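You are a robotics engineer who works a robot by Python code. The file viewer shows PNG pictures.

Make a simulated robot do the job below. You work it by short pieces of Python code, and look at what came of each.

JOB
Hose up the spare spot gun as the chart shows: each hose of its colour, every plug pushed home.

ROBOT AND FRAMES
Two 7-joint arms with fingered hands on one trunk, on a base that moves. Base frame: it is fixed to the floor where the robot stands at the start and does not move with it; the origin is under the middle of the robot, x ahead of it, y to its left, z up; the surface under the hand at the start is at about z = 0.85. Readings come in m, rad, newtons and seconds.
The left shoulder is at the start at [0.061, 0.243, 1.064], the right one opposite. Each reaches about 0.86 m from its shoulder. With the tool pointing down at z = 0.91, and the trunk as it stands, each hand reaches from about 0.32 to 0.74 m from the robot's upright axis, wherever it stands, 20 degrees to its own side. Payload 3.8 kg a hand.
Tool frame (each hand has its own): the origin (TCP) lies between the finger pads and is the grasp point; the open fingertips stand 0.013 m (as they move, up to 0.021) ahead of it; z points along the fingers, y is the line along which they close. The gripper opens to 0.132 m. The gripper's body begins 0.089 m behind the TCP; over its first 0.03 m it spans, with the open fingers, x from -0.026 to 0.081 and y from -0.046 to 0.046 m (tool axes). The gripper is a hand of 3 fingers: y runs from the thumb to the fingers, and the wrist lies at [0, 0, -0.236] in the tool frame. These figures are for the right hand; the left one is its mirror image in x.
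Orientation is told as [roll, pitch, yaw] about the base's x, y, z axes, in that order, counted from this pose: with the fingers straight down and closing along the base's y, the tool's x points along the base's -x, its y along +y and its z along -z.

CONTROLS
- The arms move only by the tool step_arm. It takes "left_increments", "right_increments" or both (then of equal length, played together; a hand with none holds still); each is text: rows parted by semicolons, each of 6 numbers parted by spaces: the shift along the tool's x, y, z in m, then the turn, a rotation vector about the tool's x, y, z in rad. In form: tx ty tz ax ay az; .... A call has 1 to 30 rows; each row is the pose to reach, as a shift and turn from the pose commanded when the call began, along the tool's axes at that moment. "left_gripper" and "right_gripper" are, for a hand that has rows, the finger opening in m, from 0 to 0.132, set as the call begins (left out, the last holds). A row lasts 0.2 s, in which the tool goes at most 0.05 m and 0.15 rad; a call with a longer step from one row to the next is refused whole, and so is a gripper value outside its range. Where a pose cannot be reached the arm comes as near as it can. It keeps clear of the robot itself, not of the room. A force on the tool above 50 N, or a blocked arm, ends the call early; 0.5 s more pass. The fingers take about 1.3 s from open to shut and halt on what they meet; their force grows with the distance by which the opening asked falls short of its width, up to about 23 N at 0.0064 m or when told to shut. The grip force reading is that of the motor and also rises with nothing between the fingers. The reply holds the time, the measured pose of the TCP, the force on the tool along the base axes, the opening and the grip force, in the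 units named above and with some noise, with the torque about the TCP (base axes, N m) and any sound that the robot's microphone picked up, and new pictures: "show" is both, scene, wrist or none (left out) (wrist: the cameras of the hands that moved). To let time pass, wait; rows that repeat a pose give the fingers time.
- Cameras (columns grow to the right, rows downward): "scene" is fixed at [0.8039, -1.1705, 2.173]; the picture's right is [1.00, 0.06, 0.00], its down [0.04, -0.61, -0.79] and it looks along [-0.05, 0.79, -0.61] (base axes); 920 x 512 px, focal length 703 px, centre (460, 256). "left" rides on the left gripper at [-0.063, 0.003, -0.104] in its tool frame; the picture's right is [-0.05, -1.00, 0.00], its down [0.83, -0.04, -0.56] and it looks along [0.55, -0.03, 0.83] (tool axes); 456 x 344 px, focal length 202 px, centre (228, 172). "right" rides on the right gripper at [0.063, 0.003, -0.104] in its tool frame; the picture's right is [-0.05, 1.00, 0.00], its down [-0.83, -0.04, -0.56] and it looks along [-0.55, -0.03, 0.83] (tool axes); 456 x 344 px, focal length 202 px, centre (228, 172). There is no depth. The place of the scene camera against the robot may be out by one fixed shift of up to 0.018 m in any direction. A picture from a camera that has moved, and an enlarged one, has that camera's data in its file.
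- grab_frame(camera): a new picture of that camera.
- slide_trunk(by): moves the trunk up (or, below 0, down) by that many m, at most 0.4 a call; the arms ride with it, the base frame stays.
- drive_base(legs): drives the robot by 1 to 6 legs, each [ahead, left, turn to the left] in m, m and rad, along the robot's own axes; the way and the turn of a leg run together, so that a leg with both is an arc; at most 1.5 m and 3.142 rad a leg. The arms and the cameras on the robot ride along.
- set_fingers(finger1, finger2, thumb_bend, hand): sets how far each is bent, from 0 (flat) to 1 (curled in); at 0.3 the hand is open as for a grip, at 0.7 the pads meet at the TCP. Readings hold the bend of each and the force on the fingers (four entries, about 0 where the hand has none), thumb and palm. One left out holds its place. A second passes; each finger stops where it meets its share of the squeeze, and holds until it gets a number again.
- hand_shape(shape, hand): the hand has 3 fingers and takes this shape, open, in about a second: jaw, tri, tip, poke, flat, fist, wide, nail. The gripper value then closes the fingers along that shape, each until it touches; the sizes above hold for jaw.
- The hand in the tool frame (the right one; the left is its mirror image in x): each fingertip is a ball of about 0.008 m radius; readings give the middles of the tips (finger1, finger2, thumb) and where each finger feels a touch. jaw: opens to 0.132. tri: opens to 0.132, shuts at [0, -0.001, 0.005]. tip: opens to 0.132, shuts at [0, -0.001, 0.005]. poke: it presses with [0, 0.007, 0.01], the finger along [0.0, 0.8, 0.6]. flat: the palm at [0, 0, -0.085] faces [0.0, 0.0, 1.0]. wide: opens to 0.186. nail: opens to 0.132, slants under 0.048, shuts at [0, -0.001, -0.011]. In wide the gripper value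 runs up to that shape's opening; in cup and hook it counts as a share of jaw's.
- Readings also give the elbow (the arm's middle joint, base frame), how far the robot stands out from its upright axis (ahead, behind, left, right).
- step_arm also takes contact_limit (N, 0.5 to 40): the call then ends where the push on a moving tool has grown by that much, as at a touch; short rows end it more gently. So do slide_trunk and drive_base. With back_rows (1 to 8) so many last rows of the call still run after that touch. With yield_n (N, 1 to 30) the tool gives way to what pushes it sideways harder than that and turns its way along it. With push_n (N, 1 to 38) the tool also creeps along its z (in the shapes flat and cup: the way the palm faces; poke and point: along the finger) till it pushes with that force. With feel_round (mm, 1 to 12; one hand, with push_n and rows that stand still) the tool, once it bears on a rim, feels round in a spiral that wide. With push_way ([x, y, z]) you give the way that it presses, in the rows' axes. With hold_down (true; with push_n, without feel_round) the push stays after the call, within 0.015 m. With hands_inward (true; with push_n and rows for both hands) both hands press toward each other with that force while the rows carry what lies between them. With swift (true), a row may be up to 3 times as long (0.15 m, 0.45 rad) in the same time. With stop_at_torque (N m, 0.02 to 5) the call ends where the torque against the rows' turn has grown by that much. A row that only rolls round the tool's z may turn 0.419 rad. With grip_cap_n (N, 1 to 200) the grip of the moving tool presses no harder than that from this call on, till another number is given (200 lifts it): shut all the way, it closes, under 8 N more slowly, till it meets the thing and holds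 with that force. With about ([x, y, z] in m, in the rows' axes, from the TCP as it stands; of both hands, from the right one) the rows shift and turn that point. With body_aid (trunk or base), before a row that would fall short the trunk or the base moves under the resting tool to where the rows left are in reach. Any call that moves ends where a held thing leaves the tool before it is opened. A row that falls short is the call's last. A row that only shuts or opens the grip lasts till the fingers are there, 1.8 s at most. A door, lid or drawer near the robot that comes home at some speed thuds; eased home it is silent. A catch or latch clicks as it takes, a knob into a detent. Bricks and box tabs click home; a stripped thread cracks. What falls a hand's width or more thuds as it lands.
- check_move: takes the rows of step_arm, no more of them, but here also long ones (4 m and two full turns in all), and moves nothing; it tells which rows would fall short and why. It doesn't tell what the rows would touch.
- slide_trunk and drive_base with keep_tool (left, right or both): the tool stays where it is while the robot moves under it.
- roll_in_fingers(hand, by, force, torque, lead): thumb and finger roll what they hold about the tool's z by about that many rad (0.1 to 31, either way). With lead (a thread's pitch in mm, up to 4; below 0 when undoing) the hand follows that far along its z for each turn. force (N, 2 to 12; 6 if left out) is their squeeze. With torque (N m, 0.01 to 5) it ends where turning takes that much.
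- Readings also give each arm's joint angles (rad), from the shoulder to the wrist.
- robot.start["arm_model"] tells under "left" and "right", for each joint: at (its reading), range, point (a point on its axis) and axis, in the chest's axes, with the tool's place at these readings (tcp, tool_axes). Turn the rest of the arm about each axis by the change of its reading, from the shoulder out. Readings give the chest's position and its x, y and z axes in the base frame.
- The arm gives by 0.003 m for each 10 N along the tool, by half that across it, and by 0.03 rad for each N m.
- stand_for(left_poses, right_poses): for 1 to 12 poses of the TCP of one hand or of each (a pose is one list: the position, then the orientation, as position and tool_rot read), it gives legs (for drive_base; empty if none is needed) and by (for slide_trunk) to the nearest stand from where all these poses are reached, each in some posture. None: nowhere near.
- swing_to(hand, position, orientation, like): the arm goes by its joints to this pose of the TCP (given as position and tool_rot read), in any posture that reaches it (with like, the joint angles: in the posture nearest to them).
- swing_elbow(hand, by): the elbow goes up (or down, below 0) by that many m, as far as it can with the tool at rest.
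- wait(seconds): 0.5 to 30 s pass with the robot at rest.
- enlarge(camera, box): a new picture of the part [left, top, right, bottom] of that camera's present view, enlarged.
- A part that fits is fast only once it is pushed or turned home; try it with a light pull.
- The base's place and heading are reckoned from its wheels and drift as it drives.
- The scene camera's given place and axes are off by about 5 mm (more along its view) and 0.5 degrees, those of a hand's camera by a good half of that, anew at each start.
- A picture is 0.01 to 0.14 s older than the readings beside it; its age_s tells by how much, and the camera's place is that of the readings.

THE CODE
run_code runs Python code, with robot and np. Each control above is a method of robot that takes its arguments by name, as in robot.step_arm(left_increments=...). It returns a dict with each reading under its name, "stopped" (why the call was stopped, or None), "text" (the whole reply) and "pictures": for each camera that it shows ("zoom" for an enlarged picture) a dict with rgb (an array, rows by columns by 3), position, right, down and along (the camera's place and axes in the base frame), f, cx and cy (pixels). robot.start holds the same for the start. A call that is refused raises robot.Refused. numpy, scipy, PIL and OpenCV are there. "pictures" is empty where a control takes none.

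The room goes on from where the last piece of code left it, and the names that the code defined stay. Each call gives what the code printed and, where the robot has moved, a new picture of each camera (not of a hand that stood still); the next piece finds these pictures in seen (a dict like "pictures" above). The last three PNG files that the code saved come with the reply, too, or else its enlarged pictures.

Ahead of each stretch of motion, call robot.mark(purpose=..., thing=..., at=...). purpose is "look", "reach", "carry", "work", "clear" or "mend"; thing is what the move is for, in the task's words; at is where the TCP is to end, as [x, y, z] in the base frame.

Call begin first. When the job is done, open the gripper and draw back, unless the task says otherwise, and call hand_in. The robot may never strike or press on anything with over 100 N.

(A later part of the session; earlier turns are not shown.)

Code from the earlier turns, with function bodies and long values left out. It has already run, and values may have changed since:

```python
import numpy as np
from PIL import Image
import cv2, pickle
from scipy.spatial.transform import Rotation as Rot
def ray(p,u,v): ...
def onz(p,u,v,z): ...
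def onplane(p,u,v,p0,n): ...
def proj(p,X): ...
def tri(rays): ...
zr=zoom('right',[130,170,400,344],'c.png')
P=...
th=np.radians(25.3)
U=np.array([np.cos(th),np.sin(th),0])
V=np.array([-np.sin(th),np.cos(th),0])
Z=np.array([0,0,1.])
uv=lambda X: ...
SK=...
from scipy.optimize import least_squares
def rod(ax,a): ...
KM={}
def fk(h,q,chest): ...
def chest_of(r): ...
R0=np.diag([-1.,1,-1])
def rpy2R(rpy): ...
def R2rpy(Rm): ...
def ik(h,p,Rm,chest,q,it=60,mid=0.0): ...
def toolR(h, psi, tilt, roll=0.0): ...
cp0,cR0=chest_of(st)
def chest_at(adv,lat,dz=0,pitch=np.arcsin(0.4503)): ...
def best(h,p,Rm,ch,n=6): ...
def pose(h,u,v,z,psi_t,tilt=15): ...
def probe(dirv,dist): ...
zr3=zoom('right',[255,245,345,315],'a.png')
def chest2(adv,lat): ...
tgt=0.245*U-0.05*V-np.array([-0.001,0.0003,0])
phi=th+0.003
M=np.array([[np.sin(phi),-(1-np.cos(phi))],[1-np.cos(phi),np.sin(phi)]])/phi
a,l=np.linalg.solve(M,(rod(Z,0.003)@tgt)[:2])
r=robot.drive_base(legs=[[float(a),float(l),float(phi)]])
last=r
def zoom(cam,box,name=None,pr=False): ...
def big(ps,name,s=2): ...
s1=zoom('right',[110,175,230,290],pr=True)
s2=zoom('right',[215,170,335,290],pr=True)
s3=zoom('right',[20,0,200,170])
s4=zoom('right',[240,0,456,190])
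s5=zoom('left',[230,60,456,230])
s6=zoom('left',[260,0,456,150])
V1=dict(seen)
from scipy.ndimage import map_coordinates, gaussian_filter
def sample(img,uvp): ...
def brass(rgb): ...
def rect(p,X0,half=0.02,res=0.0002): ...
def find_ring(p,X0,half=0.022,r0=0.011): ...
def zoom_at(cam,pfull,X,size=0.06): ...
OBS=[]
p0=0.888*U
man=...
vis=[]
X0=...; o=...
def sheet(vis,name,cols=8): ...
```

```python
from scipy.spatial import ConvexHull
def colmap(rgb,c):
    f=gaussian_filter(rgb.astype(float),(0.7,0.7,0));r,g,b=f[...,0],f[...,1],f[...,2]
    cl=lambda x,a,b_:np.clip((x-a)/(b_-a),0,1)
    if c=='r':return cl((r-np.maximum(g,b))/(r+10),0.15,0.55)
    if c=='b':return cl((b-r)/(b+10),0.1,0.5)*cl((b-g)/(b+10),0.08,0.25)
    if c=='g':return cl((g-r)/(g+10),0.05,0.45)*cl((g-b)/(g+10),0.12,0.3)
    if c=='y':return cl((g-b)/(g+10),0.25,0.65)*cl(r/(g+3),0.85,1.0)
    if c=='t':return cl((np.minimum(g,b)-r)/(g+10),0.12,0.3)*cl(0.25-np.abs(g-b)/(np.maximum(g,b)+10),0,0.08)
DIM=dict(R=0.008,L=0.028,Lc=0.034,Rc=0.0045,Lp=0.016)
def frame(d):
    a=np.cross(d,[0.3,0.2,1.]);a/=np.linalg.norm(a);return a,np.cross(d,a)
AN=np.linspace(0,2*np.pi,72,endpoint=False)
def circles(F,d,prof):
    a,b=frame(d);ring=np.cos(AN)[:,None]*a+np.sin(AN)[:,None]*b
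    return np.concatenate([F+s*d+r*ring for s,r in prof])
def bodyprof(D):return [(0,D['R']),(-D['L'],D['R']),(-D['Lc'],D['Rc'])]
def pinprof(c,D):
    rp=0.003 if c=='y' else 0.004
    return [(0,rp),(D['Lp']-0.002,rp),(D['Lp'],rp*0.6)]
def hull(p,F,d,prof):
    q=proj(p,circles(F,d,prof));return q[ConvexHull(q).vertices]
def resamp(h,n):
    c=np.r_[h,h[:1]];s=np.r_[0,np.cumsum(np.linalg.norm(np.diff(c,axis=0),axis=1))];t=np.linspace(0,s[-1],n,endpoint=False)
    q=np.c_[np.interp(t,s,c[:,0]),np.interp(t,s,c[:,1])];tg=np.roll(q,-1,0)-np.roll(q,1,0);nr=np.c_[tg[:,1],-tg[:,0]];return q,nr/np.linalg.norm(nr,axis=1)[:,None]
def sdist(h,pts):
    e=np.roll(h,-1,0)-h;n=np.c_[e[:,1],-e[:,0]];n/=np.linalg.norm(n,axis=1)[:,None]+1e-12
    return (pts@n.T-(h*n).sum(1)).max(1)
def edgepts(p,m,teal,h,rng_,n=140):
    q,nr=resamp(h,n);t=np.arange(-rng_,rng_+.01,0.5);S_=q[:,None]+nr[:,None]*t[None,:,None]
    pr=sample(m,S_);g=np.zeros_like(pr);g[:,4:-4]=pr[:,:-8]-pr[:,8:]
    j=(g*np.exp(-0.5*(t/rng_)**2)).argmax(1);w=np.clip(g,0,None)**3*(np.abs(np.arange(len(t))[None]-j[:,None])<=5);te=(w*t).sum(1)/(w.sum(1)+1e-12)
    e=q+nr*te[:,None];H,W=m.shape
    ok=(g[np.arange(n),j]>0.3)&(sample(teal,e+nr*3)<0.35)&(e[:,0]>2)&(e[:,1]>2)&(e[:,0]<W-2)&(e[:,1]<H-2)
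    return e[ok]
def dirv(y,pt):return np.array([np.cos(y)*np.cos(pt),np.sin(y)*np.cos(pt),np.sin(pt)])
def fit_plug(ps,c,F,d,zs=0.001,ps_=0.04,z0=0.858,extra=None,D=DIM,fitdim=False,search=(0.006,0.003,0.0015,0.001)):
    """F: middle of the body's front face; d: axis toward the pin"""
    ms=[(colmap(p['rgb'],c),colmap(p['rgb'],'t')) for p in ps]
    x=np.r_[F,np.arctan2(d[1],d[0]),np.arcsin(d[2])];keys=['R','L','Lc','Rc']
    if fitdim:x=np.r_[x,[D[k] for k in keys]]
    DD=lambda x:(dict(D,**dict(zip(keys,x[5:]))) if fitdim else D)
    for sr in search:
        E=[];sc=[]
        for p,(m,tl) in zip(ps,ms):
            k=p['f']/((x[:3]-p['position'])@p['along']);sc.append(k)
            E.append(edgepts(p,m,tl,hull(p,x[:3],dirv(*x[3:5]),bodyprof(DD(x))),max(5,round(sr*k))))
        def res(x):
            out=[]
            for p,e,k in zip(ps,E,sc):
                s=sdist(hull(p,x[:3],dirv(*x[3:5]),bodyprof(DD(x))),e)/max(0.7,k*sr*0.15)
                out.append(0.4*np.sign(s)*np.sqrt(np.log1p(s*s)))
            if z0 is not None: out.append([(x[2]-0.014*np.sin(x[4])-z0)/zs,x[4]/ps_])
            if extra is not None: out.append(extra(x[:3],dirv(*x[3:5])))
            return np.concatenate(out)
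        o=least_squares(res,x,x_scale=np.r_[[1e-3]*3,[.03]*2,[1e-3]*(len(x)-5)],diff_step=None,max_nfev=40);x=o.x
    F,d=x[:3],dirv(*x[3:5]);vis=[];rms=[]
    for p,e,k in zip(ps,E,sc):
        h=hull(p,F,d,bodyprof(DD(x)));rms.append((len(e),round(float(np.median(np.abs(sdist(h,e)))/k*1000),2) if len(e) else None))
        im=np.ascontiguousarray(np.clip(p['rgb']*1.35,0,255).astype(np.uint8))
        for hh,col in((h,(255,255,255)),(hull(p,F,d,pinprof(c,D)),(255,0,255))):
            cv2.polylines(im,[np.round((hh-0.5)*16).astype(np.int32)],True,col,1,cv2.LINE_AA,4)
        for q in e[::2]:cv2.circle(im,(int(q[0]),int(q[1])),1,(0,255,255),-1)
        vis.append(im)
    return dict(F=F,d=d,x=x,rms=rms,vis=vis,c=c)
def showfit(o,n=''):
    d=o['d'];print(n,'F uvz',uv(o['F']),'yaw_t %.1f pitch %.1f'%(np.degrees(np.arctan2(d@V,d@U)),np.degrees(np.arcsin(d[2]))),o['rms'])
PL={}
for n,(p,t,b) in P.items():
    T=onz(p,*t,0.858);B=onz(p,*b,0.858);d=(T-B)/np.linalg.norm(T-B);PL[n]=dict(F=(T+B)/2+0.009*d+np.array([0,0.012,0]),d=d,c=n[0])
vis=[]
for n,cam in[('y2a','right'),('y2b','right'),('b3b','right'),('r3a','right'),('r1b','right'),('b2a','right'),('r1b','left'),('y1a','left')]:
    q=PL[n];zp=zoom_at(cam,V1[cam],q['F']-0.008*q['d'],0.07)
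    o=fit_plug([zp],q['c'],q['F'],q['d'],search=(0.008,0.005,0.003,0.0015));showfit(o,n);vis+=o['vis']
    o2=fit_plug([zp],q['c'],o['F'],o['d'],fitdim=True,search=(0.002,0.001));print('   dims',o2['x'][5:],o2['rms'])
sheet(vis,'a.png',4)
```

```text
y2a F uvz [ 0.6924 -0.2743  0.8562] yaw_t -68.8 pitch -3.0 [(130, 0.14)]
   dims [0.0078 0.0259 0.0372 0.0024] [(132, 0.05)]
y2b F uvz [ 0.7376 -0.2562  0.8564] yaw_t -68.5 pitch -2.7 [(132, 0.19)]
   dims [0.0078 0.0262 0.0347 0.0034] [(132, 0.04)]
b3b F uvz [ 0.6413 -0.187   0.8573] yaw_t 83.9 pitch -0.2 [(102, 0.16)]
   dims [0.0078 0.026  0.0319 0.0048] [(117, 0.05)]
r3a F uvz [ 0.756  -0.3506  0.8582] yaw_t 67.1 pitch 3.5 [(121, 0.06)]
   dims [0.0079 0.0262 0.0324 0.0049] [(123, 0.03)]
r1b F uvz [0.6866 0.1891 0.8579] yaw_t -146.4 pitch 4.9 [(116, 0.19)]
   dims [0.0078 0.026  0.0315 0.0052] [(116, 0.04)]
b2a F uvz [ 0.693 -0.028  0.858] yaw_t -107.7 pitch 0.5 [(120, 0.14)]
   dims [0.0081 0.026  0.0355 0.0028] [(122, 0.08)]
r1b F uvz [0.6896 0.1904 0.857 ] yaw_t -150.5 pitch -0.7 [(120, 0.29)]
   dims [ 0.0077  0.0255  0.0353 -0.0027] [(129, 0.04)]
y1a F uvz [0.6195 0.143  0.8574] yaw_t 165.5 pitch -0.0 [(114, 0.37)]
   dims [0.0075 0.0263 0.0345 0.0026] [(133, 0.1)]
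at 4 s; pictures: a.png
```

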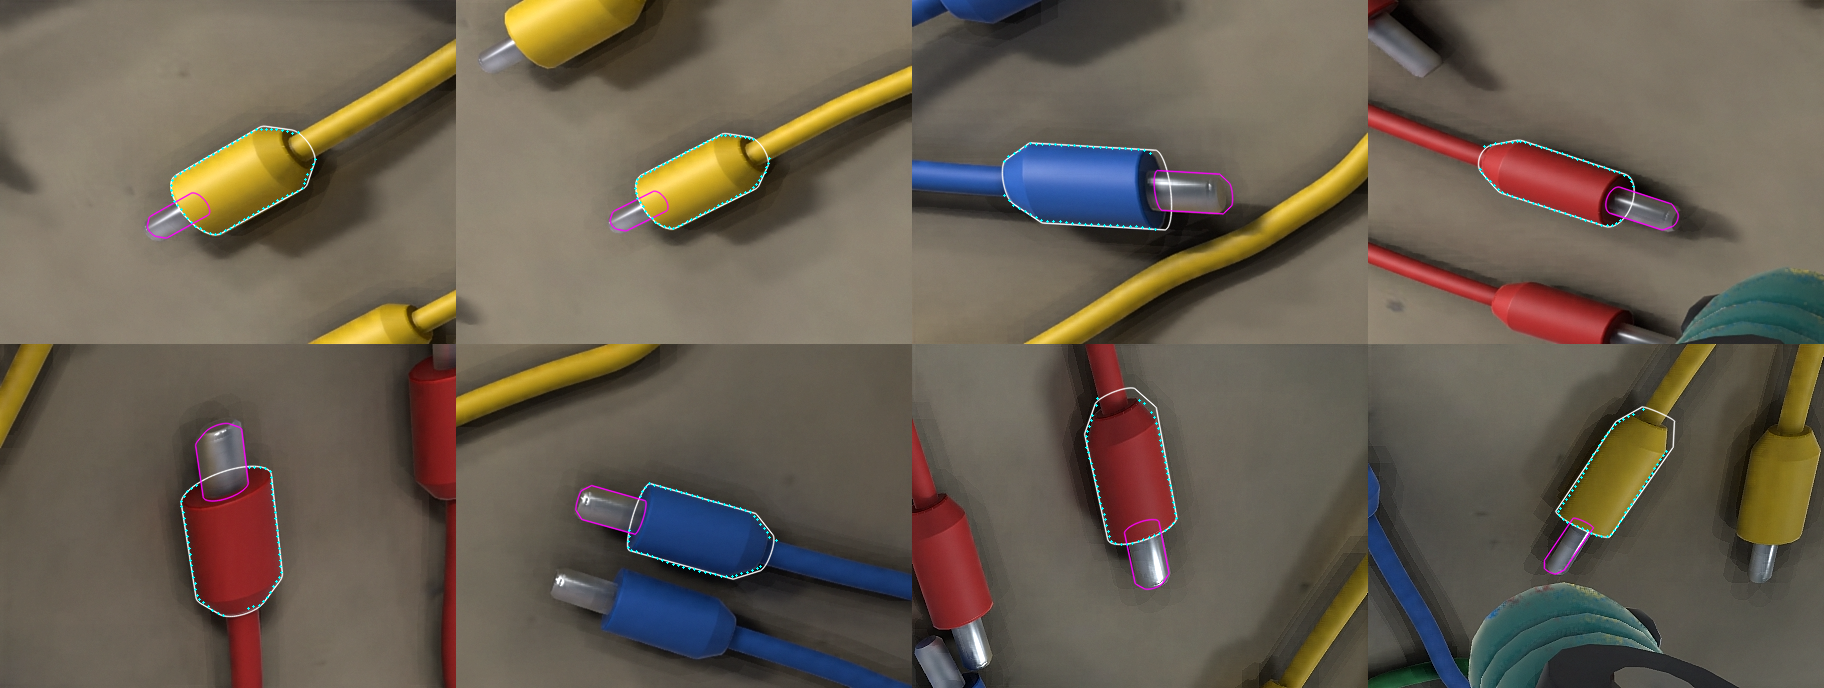

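```python
DIM.update(R=0.0075,L=0.026,Lc=0.032,Rc=0.0048,Lp=0.016)
def camR(p):
    M=np.stack([p['right'],p['down'],p['along']],1);u_,_,v_=np.linalg.svd(M);return u_@v_
MOUNT={}
for h in('left','right'):
    Rt=cR0@KM[h]['Rt'];u_,_,v_=np.linalg.svd(Rt);Rt=u_@v_;pt=cp0+cR0@KM[h]['tcp'];p=robot.start['pictures'][h]
    MOUNT[h]=(Rt.T@(p['position']-pt),Rt.T@camR(p));print(h,MOUNT[h])
def tool_of(h,p):
    t,Rm=MOUNT[h];Rt=camR(p)@Rm.T;return p['position']-Rt@t,Rt
vis=[]
for h in('right','left'):
    pt,Rt=tool_of(h,V1[h]);print(h,pt,R2rpy(Rt),last[h+'_position'],last[h+'_tool_rot'])
    for tip in last[h+'_fingertips']:
        X=pt+Rt@np.array(tip);zp=zoom_at(h,V1[h],X,0.04);im=np.ascontiguousarray(np.clip(zp['rgb']*1.3,0,255).astype(np.uint8))
        d=X-zp['position'];D_=np.linalg.norm(d);d/=D_
        q=proj(zp,circles(X,d,[(-0.008**2/D_,0.008*np.sqrt(1-(0.008/D_)**2))]))
        cv2.polylines(im,[np.round((q-.5)*16).astype(np.int32)],True,(255,255,255),1,cv2.LINE_AA,4);vis.append(im)
sheet(vis,'a.png',3)
```

```text
left (array([-0.0616,  0.0049, -0.1051]), array([[-0.0525,  0.831 ,  0.5538],
       [-0.9986, -0.0439, -0.0288],
       [ 0.0004, -0.5546,  0.8321]]))
right (array([ 0.063 ,  0.0034, -0.1038]), array([[-0.0505, -0.8298, -0.5558],
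       [ 0.9987, -0.0421, -0.0279],
       [-0.0002, -0.5565,  0.8309]]))
right [0.6604 0.2168 1.0773] [-0.0007  0.0012  0.4352] [0.6585, 0.2182, 1.0773] [-0.002, -0.001, 0.436]
left [0.478  0.6124 1.0768] [0.0001 0.0009 0.4378] [0.4743, 0.6139, 1.0788] [0.003, 0.001, 0.438]
at 4 s; pictures: a.png
```

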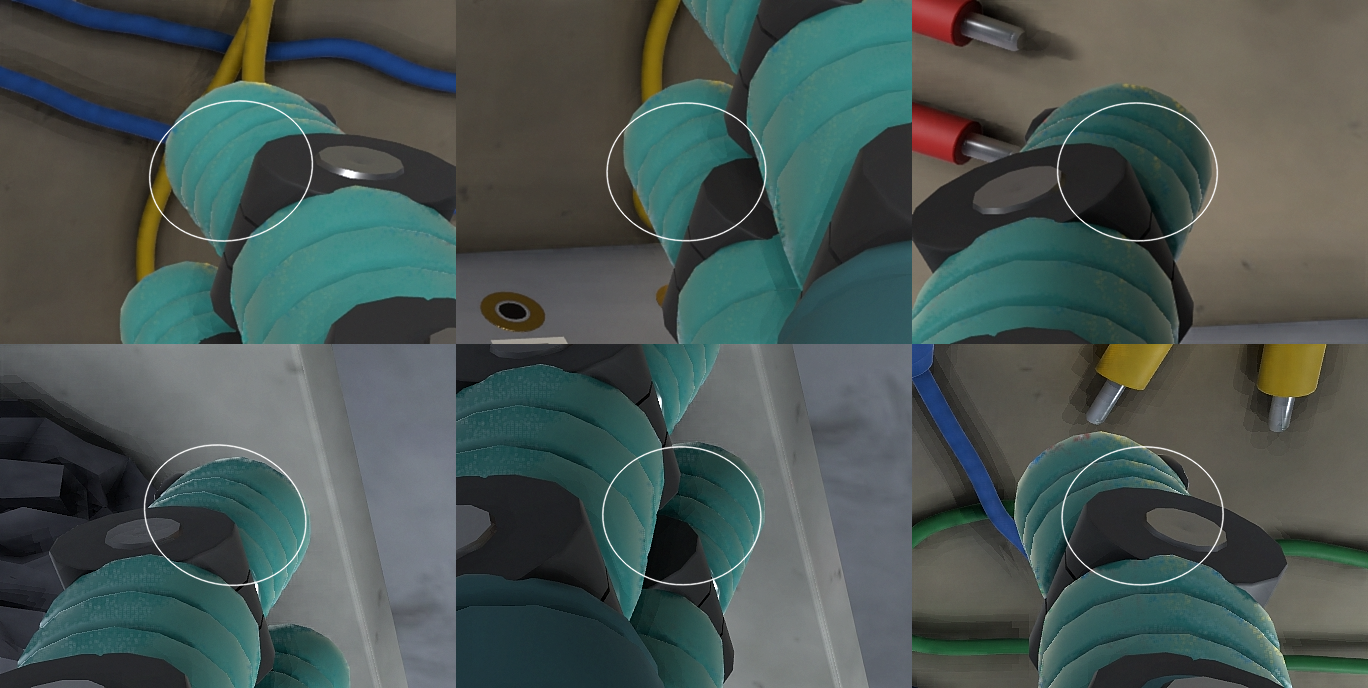

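```python
for h in('right','left'):
    for i in range(4):
        g=robot.grab_frame(camera=h);p=g['pictures'][h];print(h,p['position'],p['right'],p['along'],p['age_s'],g.get('time'))
print(g.keys(),g['text'])
for h in('right','left'):
    p,Rm,_,_=fk(h,last[h+'_joint angles'],chest_of(last));print(p,R2rpy(Rm))
```

```text
right [0.6019 0.1934 1.1811] [-0.3753  0.9269 -0.0006] [ 0.5151  0.208  -0.8315] 0.03 None
right [0.6019 0.1934 1.1811] [-0.3753  0.9269 -0.0006] [ 0.5151  0.208  -0.8315] 0.03 None
right [0.6019 0.1934 1.1811] [-0.3753  0.9269 -0.0006] [ 0.5151  0.208  -0.8315] 0.03 None
right [0.6019 0.1934 1.1811] [-0.3753  0.9269 -0.0006] [ 0.5151  0.208  -0.8315] 0.03 None
left [0.5318 0.643  1.1819] [ 0.4708 -0.8822 -0.0005] [-0.49   -0.2611 -0.8316] 0.022 None
left [0.5318 0.643  1.1819] [ 0.4708 -0.8822 -0.0005] [-0.49   -0.2611 -0.8316] 0.022 None
left [0.5318 0.643  1.1819] [ 0.4708 -0.8822 -0.0005] [-0.49   -0.2611 -0.8316] 0.022 None
left [0.5318 0.643  1.1819] [ 0.4708 -0.8822 -0.0005] [-0.49   -0.2611 -0.8316] 0.022 None
dict_keys(['stopped', 'text', 'taken', 'pictures']) taken
[0.6587 0.2173 1.0771] [-0.0016 -0.0003  0.4369]
[0.4757 0.615  1.0782] [0.0017 0.0004 0.4388]
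at 4 s; pictures: none, as the robot has not moved
```

```python
from scipy.interpolate import CubicSpline
rad=np.radians;deg=np.degrees
MOUNT['right']=(np.array([0.063,0.003,-0.104]),MOUNT['right'][1]);MOUNT['left']=(np.array([-0.063,0.003,-0.104]),MOUNT['left'][1])
CAL={'right':np.zeros(6),'left':np.zeros(6)}   # camera error: shift and turn in tool axes
B0={'right':R0,'left':rod(Z,np.pi)@R0}
TF=np.stack([U,V,Z],1)
def w2T(h,w):
    return TF@np.array(w[:3]),TF@Rot.from_euler('ZXY',[w[3],w[5],-w[4]],degrees=True).as_matrix()@B0[h]
def T2w(h,p,Rm,near=0):
    e=Rot.from_matrix(TF.T@Rm@B0[h].T).as_euler('ZXY',degrees=True)
    return np.r_[TF.T@p,e[0]+360*np.round((near-e[0])/360),-e[2],e[1]]
PSI={'right':0.,'left':-180.}
CUR={}
def meanR(Rs):return Rot.from_matrix(np.array(Rs)).mean().as_matrix()
def upd(r,pics=None):
    global last;last=r
    for h in('left','right'):
        p1=np.array(r[h+'_position']);R1=rpy2R(r[h+'_tool_rot']);ps=[p1];Rs=[R1]
        p2,R2,_,_=fk(h,r[h+'_joint angles'],chest_of(r));u_,_,v_=np.linalg.svd(R2)
        if np.linalg.norm(p2-p1)<0.004:ps.append(p2);Rs.append(u_@v_)
        pc=(pics or r.get('pictures') or {}).get(h)
        if pc is not None:
            p3,R3=tool_of(h,pc);ps.append(p3);Rs.append(R3)
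        CUR[h]=(np.mean(ps,0),meanR(Rs));PSI[h]=T2w(h,*CUR[h],PSI[h])[3]
def W(h):return T2w(h,*CUR[h],PSI[h])
def campose(h,T,cal=None):
    cal=CAL[h] if cal is None else cal;pt,Rt=T;t,Rm=MOUNT[h];Rc=Rt@Rot.from_rotvec(cal[3:]).as_matrix()@Rm
    return dict(position=pt+Rt@(t+cal[:3]),right=Rc[:,0],down=Rc[:,1],along=Rc[:,2])
def fix(h,p):
    return p if h=='scene' and 'SC' not in globals() else dict(p,**(SC if h=='scene' else campose(h,CUR[h])))
def full(h):return fix(h,robot.grab_frame(camera=h)['pictures'][h])
def look(h,X,size=0.07,pf=None):return fix(h,zoom_at(h,pf or full(h),X,size))
def path(h,ws,vmax=0.042,wmax=0.135,blend=0.04,ease=True):
    ws=np.array([W(h)]+[np.array(w,float) for w in ws]);sc=np.r_[[1/vmax]*3,[rad(1)/wmax]*3]
    cost=lambda d:np.maximum(np.linalg.norm((d*sc)[...,:3],axis=-1),np.linalg.norm((d*sc)[...,3:],axis=-1))
    pts=[ws[0]]
    for i in range(1,len(ws)-1):
        a,b,c=ws[i-1],ws[i],ws[i+1]
        fa=min(0.5,blend/vmax/max(cost(b-a),1e-9));fc=min(0.5,blend/vmax/max(cost(c-b),1e-9))
        A=b+(a-b)*fa;C=b+(c-b)*fc
        pts+=[(1-t)**2*A+2*t*(1-t)*b+t*t*C for t in np.linspace(0,1,12)]
    pts=np.array(pts+[ws[-1]]);s=np.r_[0,np.cumsum(cost(np.diff(pts,axis=0))+1e-9)];Lt=s[-1]
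    if ease:
        for n in range(1,200):
            v=np.minimum(1,np.minimum((np.arange(n)+1)*0.45,(n-np.arange(n))*0.33))
            if v.sum()>=Lt:break
    else: n=int(np.ceil(Lt));v=np.ones(n)
    t=np.cumsum(v)/v.sum()*Lt
    return np.stack([np.interp(t,s,pts[:,k]) for k in range(6)],1)
def rows(h,wsq,T=None):
    p0,R0_=T or CUR[h];out=[]
    for w in wsq:
        p,Rm=w2T(h,w);out.append(' '.join('%.5f'%x for x in np.r_[R0_.T@(p-p0),Rot.from_matrix(R0_.T@Rm).as_rotvec()]))
    return '; '.join(out)
def brief(r,hs):
    for h in hs:
        print('t=%.1f %s w='%(r['time'],h),np.round(W(h),4),'F(uvz)',np.round(TF.T@np.array(r[h+'_wrist_force']),1),'width',r[h+'_width'],'grip',r[h+'_gripper_force'],'fing',r[h+'_finger forces'])
    known=set(robot.start.keys())
    ex=[l for l in r['text'].split('\n') if l.split(':')[0] not in known]
    if ex or r['stopped']:print('   >>',r['stopped'],ex)
def check(seqs):
    sub=lambda q:q if len(q)<=30 else q[np.round(np.linspace(0,len(q)-1,30)).astype(int)]
    return robot.check_move(**{h+'_increments':rows(h,sub(q)) for h,q in seqs.items()})
def run(seqs,grip={},quiet=False,**kw):
    n=max(len(q) for q in seqs.values());seqs={h:np.r_[np.array(q),np.repeat(np.array(q)[-1:],n-len(q),0)] for h,q in seqs.items()}
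    k=int(np.ceil(n/30));cuts=np.round(np.linspace(0,n,k+1)).astype(int)
    for a,b in zip(cuts[:-1],cuts[1:]):
        args={h+'_increments':rows(h,q[a:b]) for h,q in seqs.items()}
        args.update({h+'_gripper':float(g) for h,g in grip.items() if a==0})
        r=robot.step_arm(show='wrist',**args,**kw)
        for h,q in seqs.items():
            if not r['stopped']:PSI[h]=q[b-1][3]
        upd(r)
        if r['stopped']:break
    if not quiet:brief(r,seqs)
    return r
upd(last,V1);print(W('right'),W('left'))
# all plugs from this stand
for n,cam in[('y2a','right'),('y2b','right'),('b3b','right'),('r3a','right'),('r3b','right'),('r2b','right'),('b2a','right'),('b2b','right')]:
    q=PL[n];o=fit_plug([look(cam,q['F']-0.008*q['d'])],q['c'],q['F']+0.006*U,q['d'],search=(0.007,0.005,0.003,0.0015),z0=0.8575);showfit(o,n);PL[n].update(F=o['F'],d=o['d'])
TILT=13.;SG=0.0200;ZT=0.009;TABLE=0.85
def grip_w(h,F,d,near,tilt=TILT,s=SG,dz=0.0):
    psi=deg(np.arctan2(d@V,d@U));psi+=360*np.round((near-psi)/360)
    roll=(1 if h=='right' else -1)*4.0*tilt/13
    _,Rm=w2T(h,[0,0,0,psi,tilt,roll]);C=F-s*d;C=np.r_[C[:2],TABLE+0.008+0.0015+dz]
    return np.r_[TF.T@(C-Rm@np.array([0,-0.0005,ZT])),psi,tilt,roll]
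g=grip_w('right',PL['r3b']['F'],PL['r3b']['d'],60);print(g)
_,Rm=w2T('right',g);print([ (Rm@np.array(t))[2] for t in([.012,.0155,0],[-.012,.0155,0],[0,-.0155,0])])
hv=g+[0,0,0.04,0,0,0]
q=path('right',[hv+[-0.02,0.02,0.06,0,0,0],hv]);print(len(q));print(check({'right':q})['text'])
```

```text
[ 0.6889 -0.085   1.0771 -0.3176  0.0019 -0.0818] [   0.6922    0.3521    1.0783 -180.1944    0.0435   -0.0926]
y2a F uvz [ 0.6916 -0.2729  0.8589] yaw_t -69.1 pitch 1.8 [(130, 0.26)]
y2b F uvz [ 0.7366 -0.2551  0.8589] yaw_t -69.0 pitch 1.6 [(130, 0.23)]
b3b F uvz [ 0.6408 -0.188   0.8581] yaw_t 83.5 pitch -0.4 [(117, 0.15)]
r3a F uvz [ 0.7566 -0.3506  0.8579] yaw_t 62.0 pitch -1.6 [(121, 0.28)]
r3b F uvz [ 0.8001 -0.3713  0.858 ] yaw_t 62.1 pitch -1.4 [(121, 0.27)]
r2b F uvz [ 0.7015 -0.3931  0.8573] yaw_t 30.4 pitch -1.2 [(133, 0.39)]
b2a F uvz [ 0.692  -0.0271  0.8579] yaw_t -107.8 pitch -0.6 [(127, 0.26)]
b2b F uvz [ 0.7121 -0.0322  0.8578] yaw_t -110.6 pitch -0.5 [(131, 0.46)]
[ 0.7899 -0.3908  0.8683 62.0541 13.      4.    ]
[np.float64(-0.001611611675543864), np.float64(0.0037740623616117474), np.float64(-0.0010812253430339419)]
12
every row is in reach
right fingertips at the last pose, as now bent (base frame): [[0.806, -0.023, 0.906], [0.808, 0.0, 0.911], [0.955, -0.018, 0.899]]
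at 4 s; pictures: scene, 126_zoom.png, 128_zoom.png, 130_zoom.png
```

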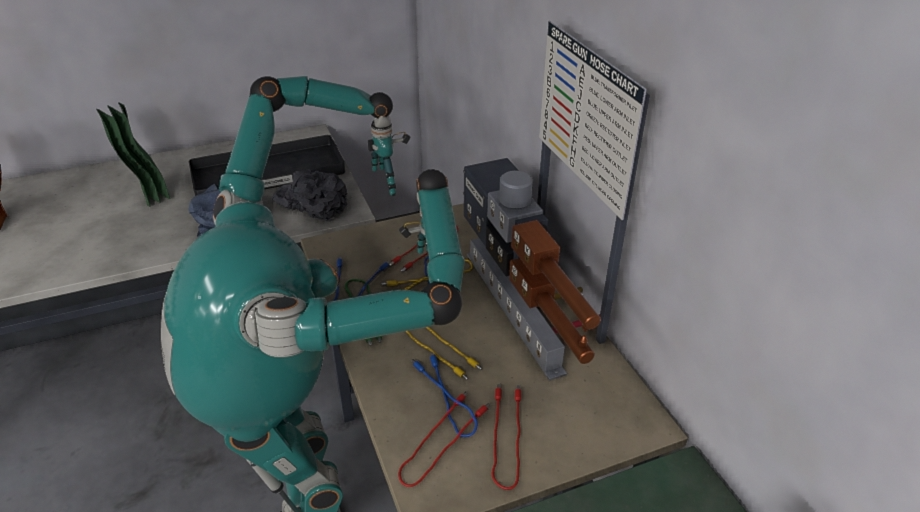

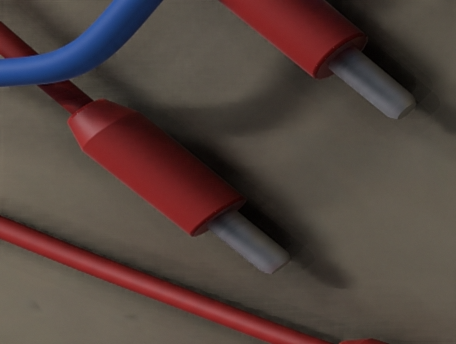

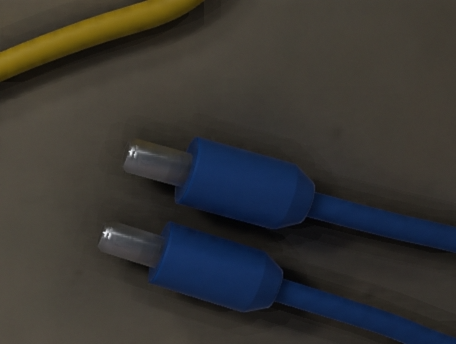

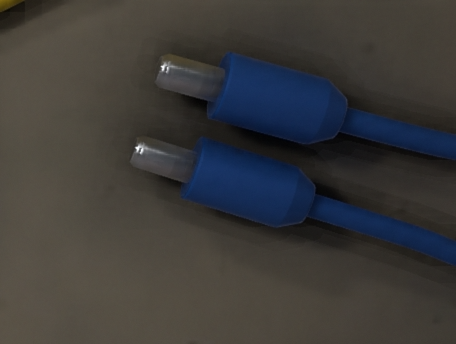

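```python
robot.mark(purpose='reach',thing='red hose plug for socket 8',at=list(w2T('right',g)[0]))
T1={h:CUR[h] for h in CUR}
r=run({'right':q},{'right':0.032});print(r['right_fingertips'],r['right_bend'],r['right_joint angles'])
print('target',hv)
zp=look('right',PL['r3b']['F']-0.01*PL['r3b']['d'],0.09)
o=fit_plug([zp],'r',PL['r3b']['F'],PL['r3b']['d'],z0=0.8575);showfit(o)
big([o['vis'][0],zp],'a.png')
```

```text
t=6.9 right w= [ 0.7911 -0.3901  0.9077 61.86   13.1729  4.0657] F(uvz) [ 0.4 -0.1  0. ] width 0.032 grip 0.0 fing [0.0, 0.0, 0.0, 0.1, 0.1, 0.1]
   >> None ["right joints allow a turn about the tool's z of: [5.236, -0.698]"]
[[0.012, 0.0226, 0.0052], [-0.012, 0.0228, 0.005], [0.0001, -0.0247, 0.004]] [0.61, 0.61, 0.61] [1.197, 1.197, -0.906, 1.375, 1.662, -1.436, -2.244]
target [ 0.7899 -0.3908  0.9083 62.0541 13.      4.    ]
 F uvz [ 0.7975 -0.3723  0.86  ] yaw_t 64.2 pitch 1.6 [(130, 0.18)]
at 7 s; pictures: scene, right, a.png
```

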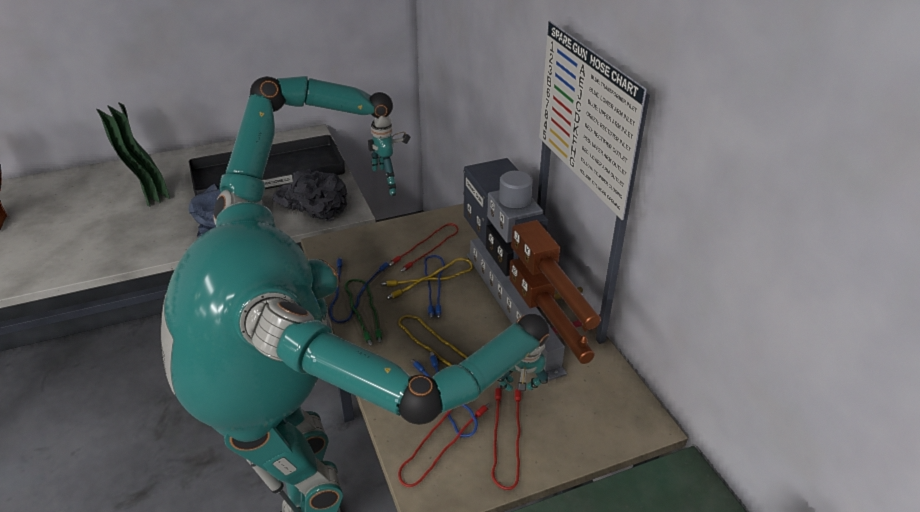

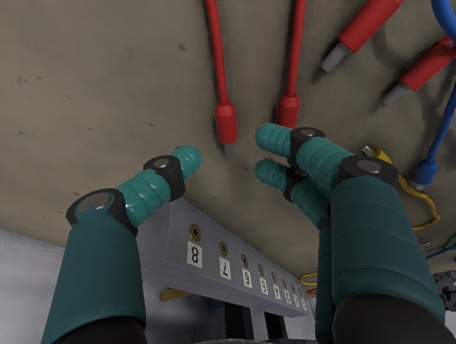

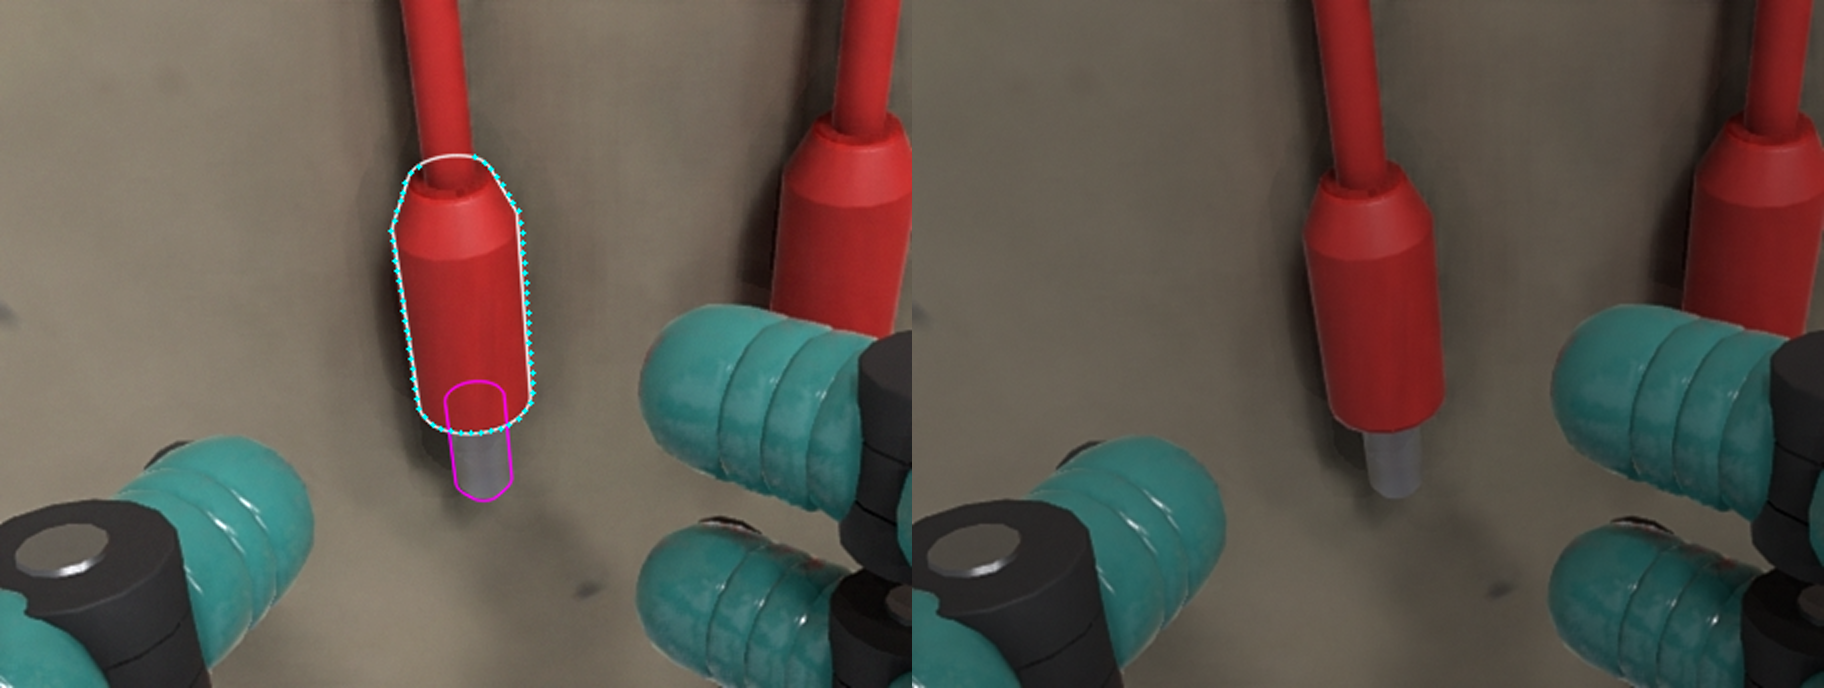

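```python
pf=full('right');pt,Rt=CUR['right']
z_a=fix('right',zoom('right',[240,100,400,220]));z_b=fix('right',zoom('right',[55,120,215,240]))
big([z_b,z_a],'a.png')
zs=zoom('scene',[480,335,570,410],'b.png')
def tl(p,u,v,x):return Rt.T@(onplane(p,u,v,pt+Rt[:,0]*x,Rt[:,0])-pt)
for n,(u,v,x) in dict(f1dist=(308,133,.0225),f1mid=(369,165,.024),tdist=(161,163,.0105),tmid=(95,201,.012),f1tip=(269,138,.012),f2tip=(267,170,-.012),ttip=(188,157,0)).items():print(n,tl(pf,u,v,x))
pf0=dict(V1['right'],**campose('right',CUR['right']))
for n,(u,v,x) in dict(f1dist=(378,134,.0225),f1mid=(405,174,.024),tdist=(87,169,.0105),tmid=(72,209,.012)).items():print('open',n,tl(pf0,u,v,x))
```

```text
f1dist [ 0.0225  0.0396 -0.0125]
f1mid [ 0.024   0.0495 -0.045 ]
tdist [ 0.0105 -0.0344 -0.0145]
tmid [ 0.012  -0.052  -0.0443]
f1tip [0.012  0.0248 0.0066]
f2tip [-0.012   0.0253  0.0086]
ttip [-0.     -0.026   0.0095]
open f1dist [ 0.0225  0.0699 -0.0173]
open f1mid [ 0.024   0.0573 -0.0511]
open tdist [ 0.0105 -0.0719 -0.0173]
open tmid [ 0.012  -0.0586 -0.0484]
at 7 s; pictures: a.png, b.png
```

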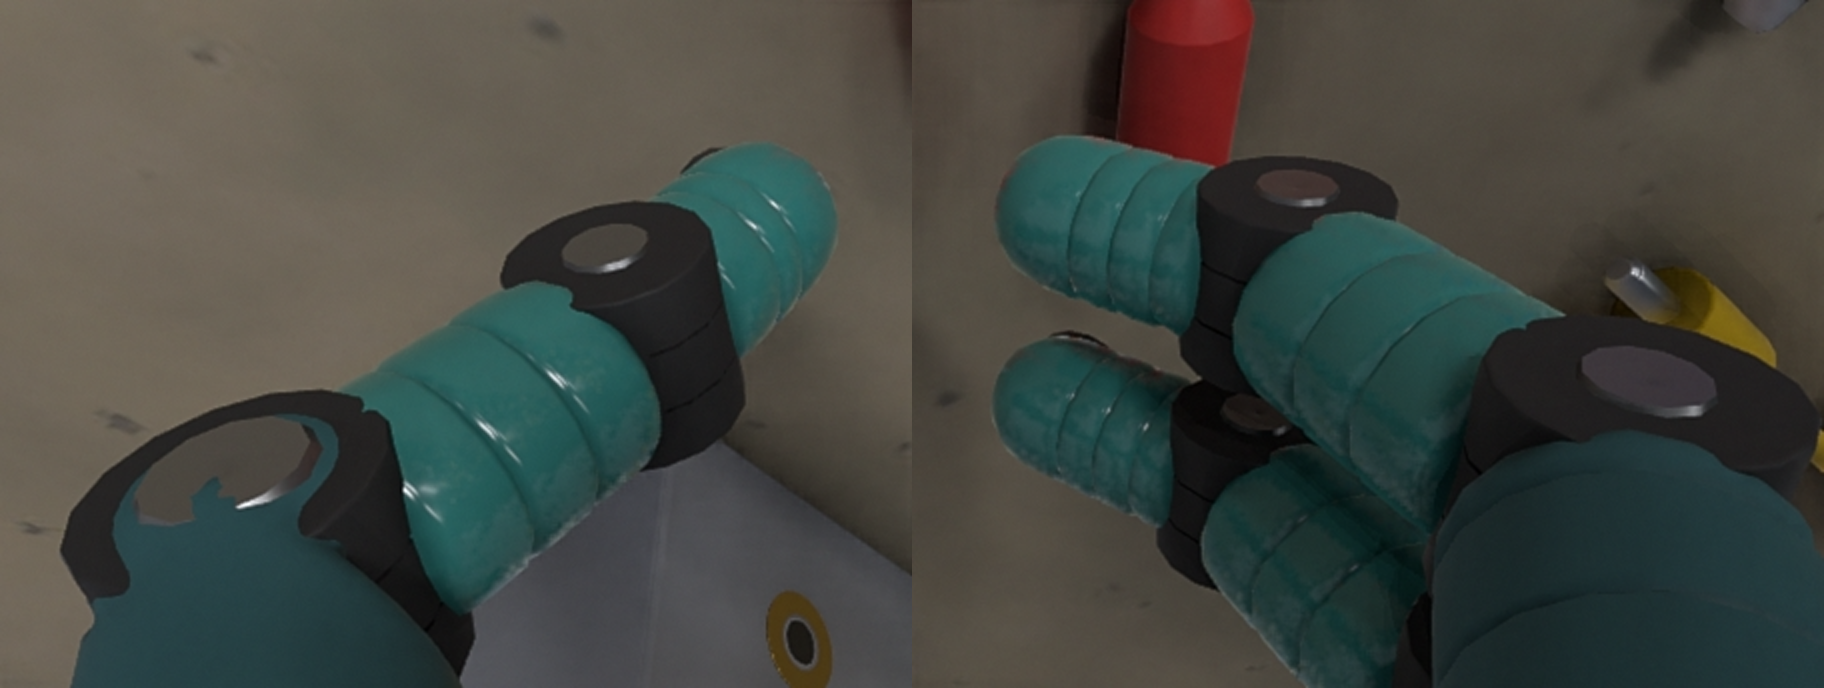

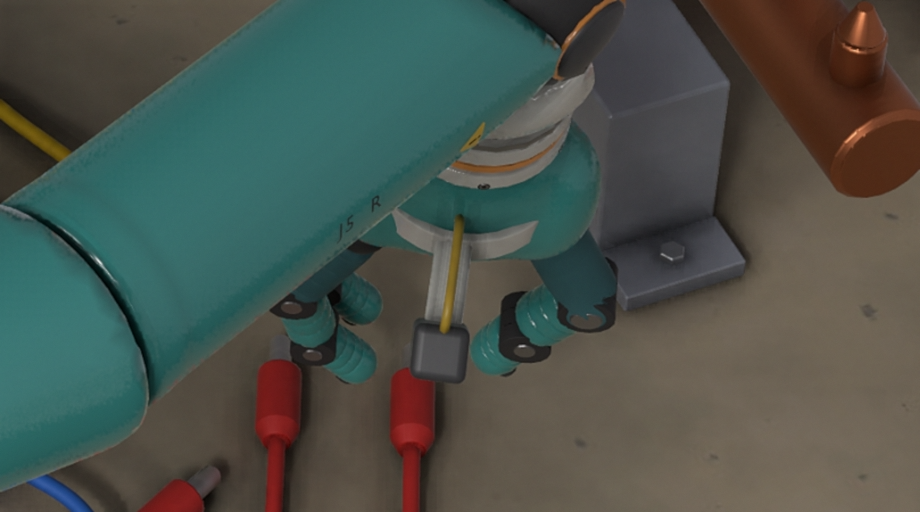

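```python
def refine_edges(rgbf,e,nr,w=5):
    t=np.arange(-w-2,w+2.01,0.5);pr=sample(rgbf,e[:,None]+nr[:,None]*t[None,:,None])
    ins=pr[:,:5].mean(1);out=pr[:,-5:].mean(1);dv=ins-out;dv=dv-0.75*dv.mean(1,keepdims=True)
    s=(pr*dv[:,None]).sum(2);g=np.clip(-np.gradient(s,axis=1),0,None)*(np.abs(t)<=w)[None]
    ww=g**3;te=(ww*t).sum(1)/(ww.sum(1)+1e-9);return e+nr*te[:,None]
def edgepts(p,m,teal,h,rng_,n=140):
    q,nr=resamp(h,n);t=np.arange(-rng_,rng_+.01,0.5);S_=q[:,None]+nr[:,None]*t[None,:,None]
    pr=sample(m,S_);g=np.zeros_like(pr);g[:,4:-4]=pr[:,:-8]-pr[:,8:]
    j=(g*np.exp(-0.5*(t/rng_)**2)).argmax(1);w=np.clip(g,0,None)**3*(np.abs(np.arange(len(t))[None]-j[:,None])<=5);te=(w*t).sum(1)/(w.sum(1)+1e-12)
    e=q+nr*te[:,None];H,W_=m.shape
    ok=(g[np.arange(n),j]>0.3)&(sample(teal,e+nr*3)<0.35)&(sample(teal,e+nr*6)<0.35)&(e[:,0]>2)&(e[:,1]>2)&(e[:,0]<W_-2)&(e[:,1]<H-2)
    if ok.sum()==0:return e[ok]
    return refine_edges(gaussian_filter(p['rgb'].astype(float),(0.6,0.6,0)),e[ok]-nr[ok],nr[ok],4)
zp=look('right',PL['r3b']['F']-0.01*PL['r3b']['d'],0.06)
o=fit_plug([zp],'r',PL['r3b']['F'],PL['r3b']['d'],z0=0.8575,zs=1e-4);showfit(o)
o2=fit_plug([zp],'r',o['F'],o['d'],z0=0.8575,zs=1e-4,ps_=0.003,fitdim=True,search=(0.001,0.001));showfit(o2);print(o2['x'][5:])
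vis=[o2['vis'][0]]
TIPOBS={'right':[],'left':[]}
def tip_edges(h,tips,arcs,size=0.04):
    pt,Rt=CUR[h];pf=full(h);vis=[]
    for tip,(a0,a1) in zip(tips,arcs):
        X=pt+Rt@np.array(tip);zp=look(h,X,size,pf);c=proj(zp,X);k=zp['f']/((X-zp['position'])@zp['along'])
        an=rad(np.linspace(a0,a1,40));nr=np.c_[np.cos(an),np.sin(an)];t=np.arange(0.002,0.0135,0.00005)*k
        m=colmap(zp['rgb'],'t');pr=sample(m,c+nr[:,None]*t[None,:,None]);j=np.array([np.max(np.where(x>0.5)[0],initial=0) for x in pr])
        e=refine_edges(gaussian_filter(zp['rgb'].astype(float),(.6,.6,0)),c+nr*(t[j][:,None]-1),nr,4)
        TIPOBS[h].append((np.array(tip),(e-[zp['cx'],zp['cy']])/zp['f']))
        im=zp['rgb'].copy()
        for q_ in e:cv2.circle(im,(int(q_[0]),int(q_[1])),1,(255,0,255),-1)
        vis.append(im)
    return vis
vis+=tip_edges('right',last['right_fingertips'],[(135,265),(135,250),(-75,30)])
sheet(vis,'a.png',4)
def tipres(h,cal,Rb):
    p=campose(h,(np.zeros(3),np.eye(3)),cal);out=[]
    for tip,e in TIPOBS[h]:
        d=p['along']+e[:,:1]*p['right']+e[:,1:]*p['down'];d/=np.linalg.norm(d,axis=1)[:,None]
        out.append(np.linalg.norm(np.cross(tip-p['position'],d),axis=1)-Rb)
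    return np.concatenate(out)
o=least_squares(lambda x:np.r_[tipres('right',x[:6],x[6])/0.0003/3,x[:3]/0.003,x[3:6]/0.005,(x[6]-0.008)/0.0005],np.r_[np.zeros(6),0.008],loss='soft_l1');print(o.x,np.std(tipres('right',o.x[:6],o.x[6])))
VIEWS=[dict(h='right',T=T1['right'],obs=[(n,ob) for cam,st_,n,ob in OBS if cam=='right' and st_==1])]
def gunpos(n,G):
    v,row=LAY[n];Rz=rod(Z,G[3]);return TF@(np.array(G[:3])+Rz@np.array([0,v,[0,G[4],G[5]][row]]))
LAY={str(i+1):(0.21-0.06*i,0) for i in range(8)};LAY.update(A=(.26,1),B=(.19,1),C=(.1,1),D=(.04,1),E=(-.05,1),F=(-.11,1),G=(.1,2),H=(.04,2),J=(-.05,2),K=(-.11,2))
GUN=np.array([0.888,-0.086,0.885,0,0.125,0.235])
ob=[];vis=[]
pf=full('right')
for n in '8765':
    X=gunpos(n,GUN);o=find_ring(look('right',X,0.05,pf),X,r0=0.01)
    if o:print(n,uv(o['X']),o['r'],o['q']);ob.append((n,o))
```

```text
F uvz [ 0.7984 -0.3712  0.8581] yaw_t 63.2 pitch 2.5 [(130, 0.27)]
 F uvz [ 0.7979 -0.3711  0.8575] yaw_t 64.1 pitch 0.0 [(130, 0.03)]
[0.008  0.0254 0.0319 0.005 ]
[-0.0017 -0.0011  0.0004  0.0012 -0.0006 -0.0021  0.0074] 0.0002025891291880571
8 [ 0.888  -0.2974  0.8848] 0.010302139159390098 1.0
7 [ 0.888  -0.2365  0.8844] 0.010226126315261283 1.0
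6 [ 0.888  -0.1754  0.884 ] 0.010143110860087366 0.9666666666666667
5 [ 0.888  -0.114   0.8836] 0.010035949252080378 0.9222222222222223
at 7 s; pictures: a.png
```

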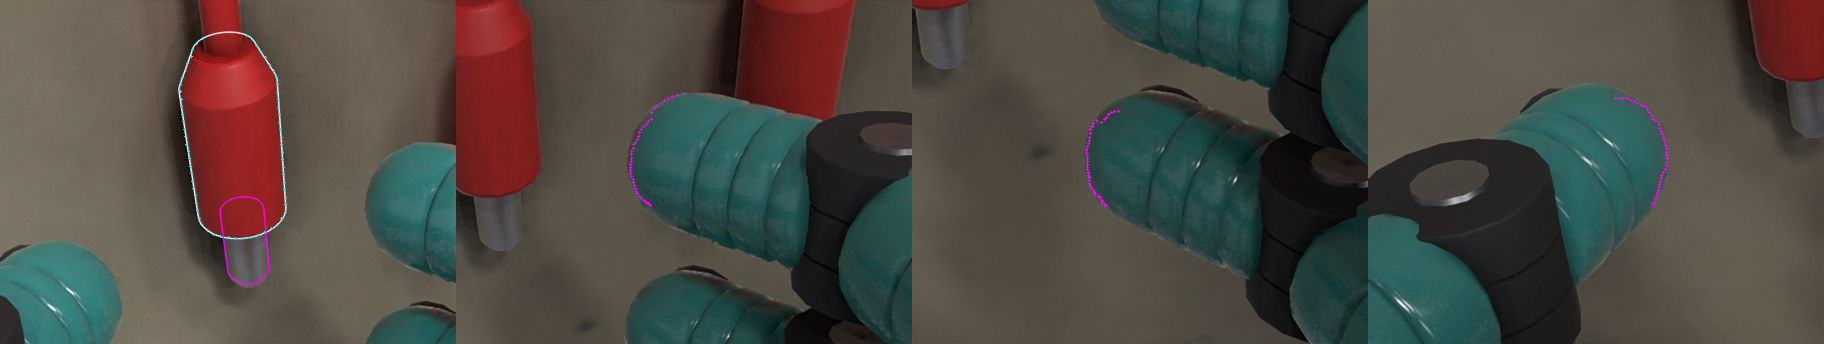

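```python
DIM.update(R=0.008,L=0.0257,Lc=0.032,Rc=0.005,Lp=0.016)
VIEWS.append(dict(h='right',T=CUR['right'],obs=[(n,o) for n,o in ob]))
def nrm(o):return (o['px']-[o['p']['cx'],o['p']['cy']])/o['p']['f']
def ba(pr=True):
    global GUN
    nv=len(VIEWS)
    def res(x):
        G=x[:6];cal={'right':x[6:12],'left':x[12:18]};out=[x[6:9]/.003,x[9:12]/.005,x[12:15]/.003,x[15:18]/.005,[(G[4]-.125)/.002,(G[5]-.235)/.002,(G[2]-.885)/.003]]
        for i,vw in enumerate(VIEWS):
            e=x[18+6*i:24+6*i];T=(vw['T'][0]+e[:3],Rot.from_rotvec(e[3:]).as_matrix()@vw['T'][1]);out+=[e[:3]/.0007,e[3:]/.0015]
            c=dict(campose(vw['h'],T,cal[vw['h']]),f=1,cx=0,cy=0)
            for n,o in vw['obs']:
                X=gunpos(n,G);D_=np.linalg.norm(X-c['position']);out.append((proj(c,X)-nrm(o))*D_/(0.00012+0.0004*D_))
        for h in cal:
            if TIPOBS[h]:t=tipres(h,cal[h],0.0076);out.append(t/0.0008*np.sqrt(6/len(t)))
        return np.concatenate(out)
    o=least_squares(res,np.r_[GUN,CAL['right'],CAL['left'],np.zeros(6*nv)],x_scale=1e-3,loss='soft_l1',f_scale=2.0)
    GUN=o.x[:6];CAL['right']=o.x[6:12];CAL['left']=o.x[12:18]
    sd=np.sqrt(np.diag(np.linalg.inv(o.jac.T@o.jac)))
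    if pr:print('GUN',GUN,'+-',sd[:6],'\nR',CAL['right'],'+-',sd[6:12],'\nL',CAL['left'],'+-',sd[12:18],'chi2',round(2*o.cost,1),len(o.fun)-len(o.x))
ba()
zp=look('right',PL['r3b']['F']-0.01*PL['r3b']['d'],0.06)
o=fit_plug([zp],'r',PL['r3b']['F'],PL['r3b']['d'],z0=0.858,zs=1e-3,ps_=0.01);showfit(o)
o1=fit_plug([zp],'r',o['F'],o['d'],z0=None,search=(0.001,0.001));showfit(o1)
sheet([o['vis'][0],o1['vis'][0]],'a.png',2)
```

```text
GUN [ 0.8893 -0.0865  0.8847  0.0026  0.1252  0.235 ] +- [0.0009 0.001  0.0013 0.004  0.0003 0.002 ] 
R [-0.0022 -0.0014  0.0017 -0.0033 -0.0016  0.0027] +- [0.0007 0.0005 0.0013 0.0016 0.0021 0.0035] 
L [-0. -0.  0. -0. -0. -0.] +- [0.003 0.003 0.003 0.005 0.005 0.005] chi2 3.8 147
 F uvz [ 0.8001 -0.3693  0.8566] yaw_t 64.1 pitch -0.2 [(130, 0.03)]
 F uvz [ 0.8001 -0.3692  0.8565] yaw_t 64.1 pitch -0.6 [(130, 0.03)]
at 7 s; pictures: a.png
```

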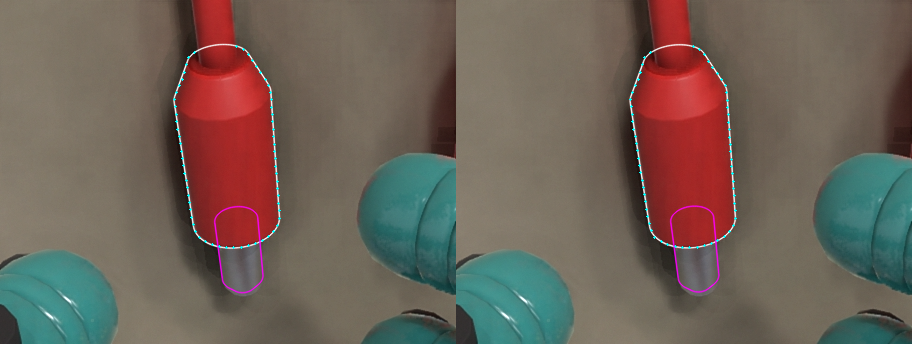

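```python
ZT=0.0046
PL['r3b'].update(F=o['F'],d=o['d'])
g=grip_w('right',o['F'],o['d'],60);print(g)
dzs=[0.035,0.030,0.025,0.020,0.015,0.0105,0.007,0.0045,0.003,0.002,0.001,0,-0.001,-0.002]
w0=W('right');q=np.array([g+(w0-g)*max(0,(dz-0.015)/0.025)*[1,1,0,1,1,1]+[0,0,dz,0,0,0] for dz in dzs])
r=run({'right':q},contact_limit=3.0)
pt,Rt=CUR['right'];print([(pt+Rt@np.array(t))[2]-0.008 for t in r['right_fingertips']])
zp=look('right',o['F']-0.012*o['d'],0.07)
o=fit_plug([zp],'r',o['F'],o['d'],z0=None,search=(0.002,0.001,0.001));showfit(o);print('tool',Rt.T@(o['F']-pt),Rt.T@o['d'])
big([o['vis'][0]],'a.png')
```

```text
[ 0.7907 -0.3881  0.864  64.0642 13.      4.    ]
t=10.1 right w= [ 0.7902 -0.3877  0.8669 64.3041 12.7719  3.9769] F(uvz) [-0.3 -0.7  0.2] width 0.0323 grip 0.0 fing [0.0, 0.0, 0.0, 0.0, 0.8, 0.0]
   >> stopped in row 13 (right hand): the force on the tool changed by as much as was asked; the commanded pose now lies on the row's line, as far along as the tool got ['right_touch: [-, -, [0.005, -0.0278, 0.0153]]', "right joints allow a turn about the tool's z of: [5.236, -0.698]", "stopped in row 13 (right hand): the force on the tool changed by as much as was asked; the commanded pose now lies on the row's line, as far along as the tool got"]
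[np.float64(0.8528060099347405), np.float64(0.8583073841837855), np.float64(0.8533174312913541)]
 F uvz [ 0.8003 -0.3683  0.8566] yaw_t 64.0 pitch 0.8 [(130, 0.03)]
tool [-0.019  -0.0014  0.0148] [-0.9782 -0.005   0.2074]
at 10 s; pictures: scene, right, a.png
```

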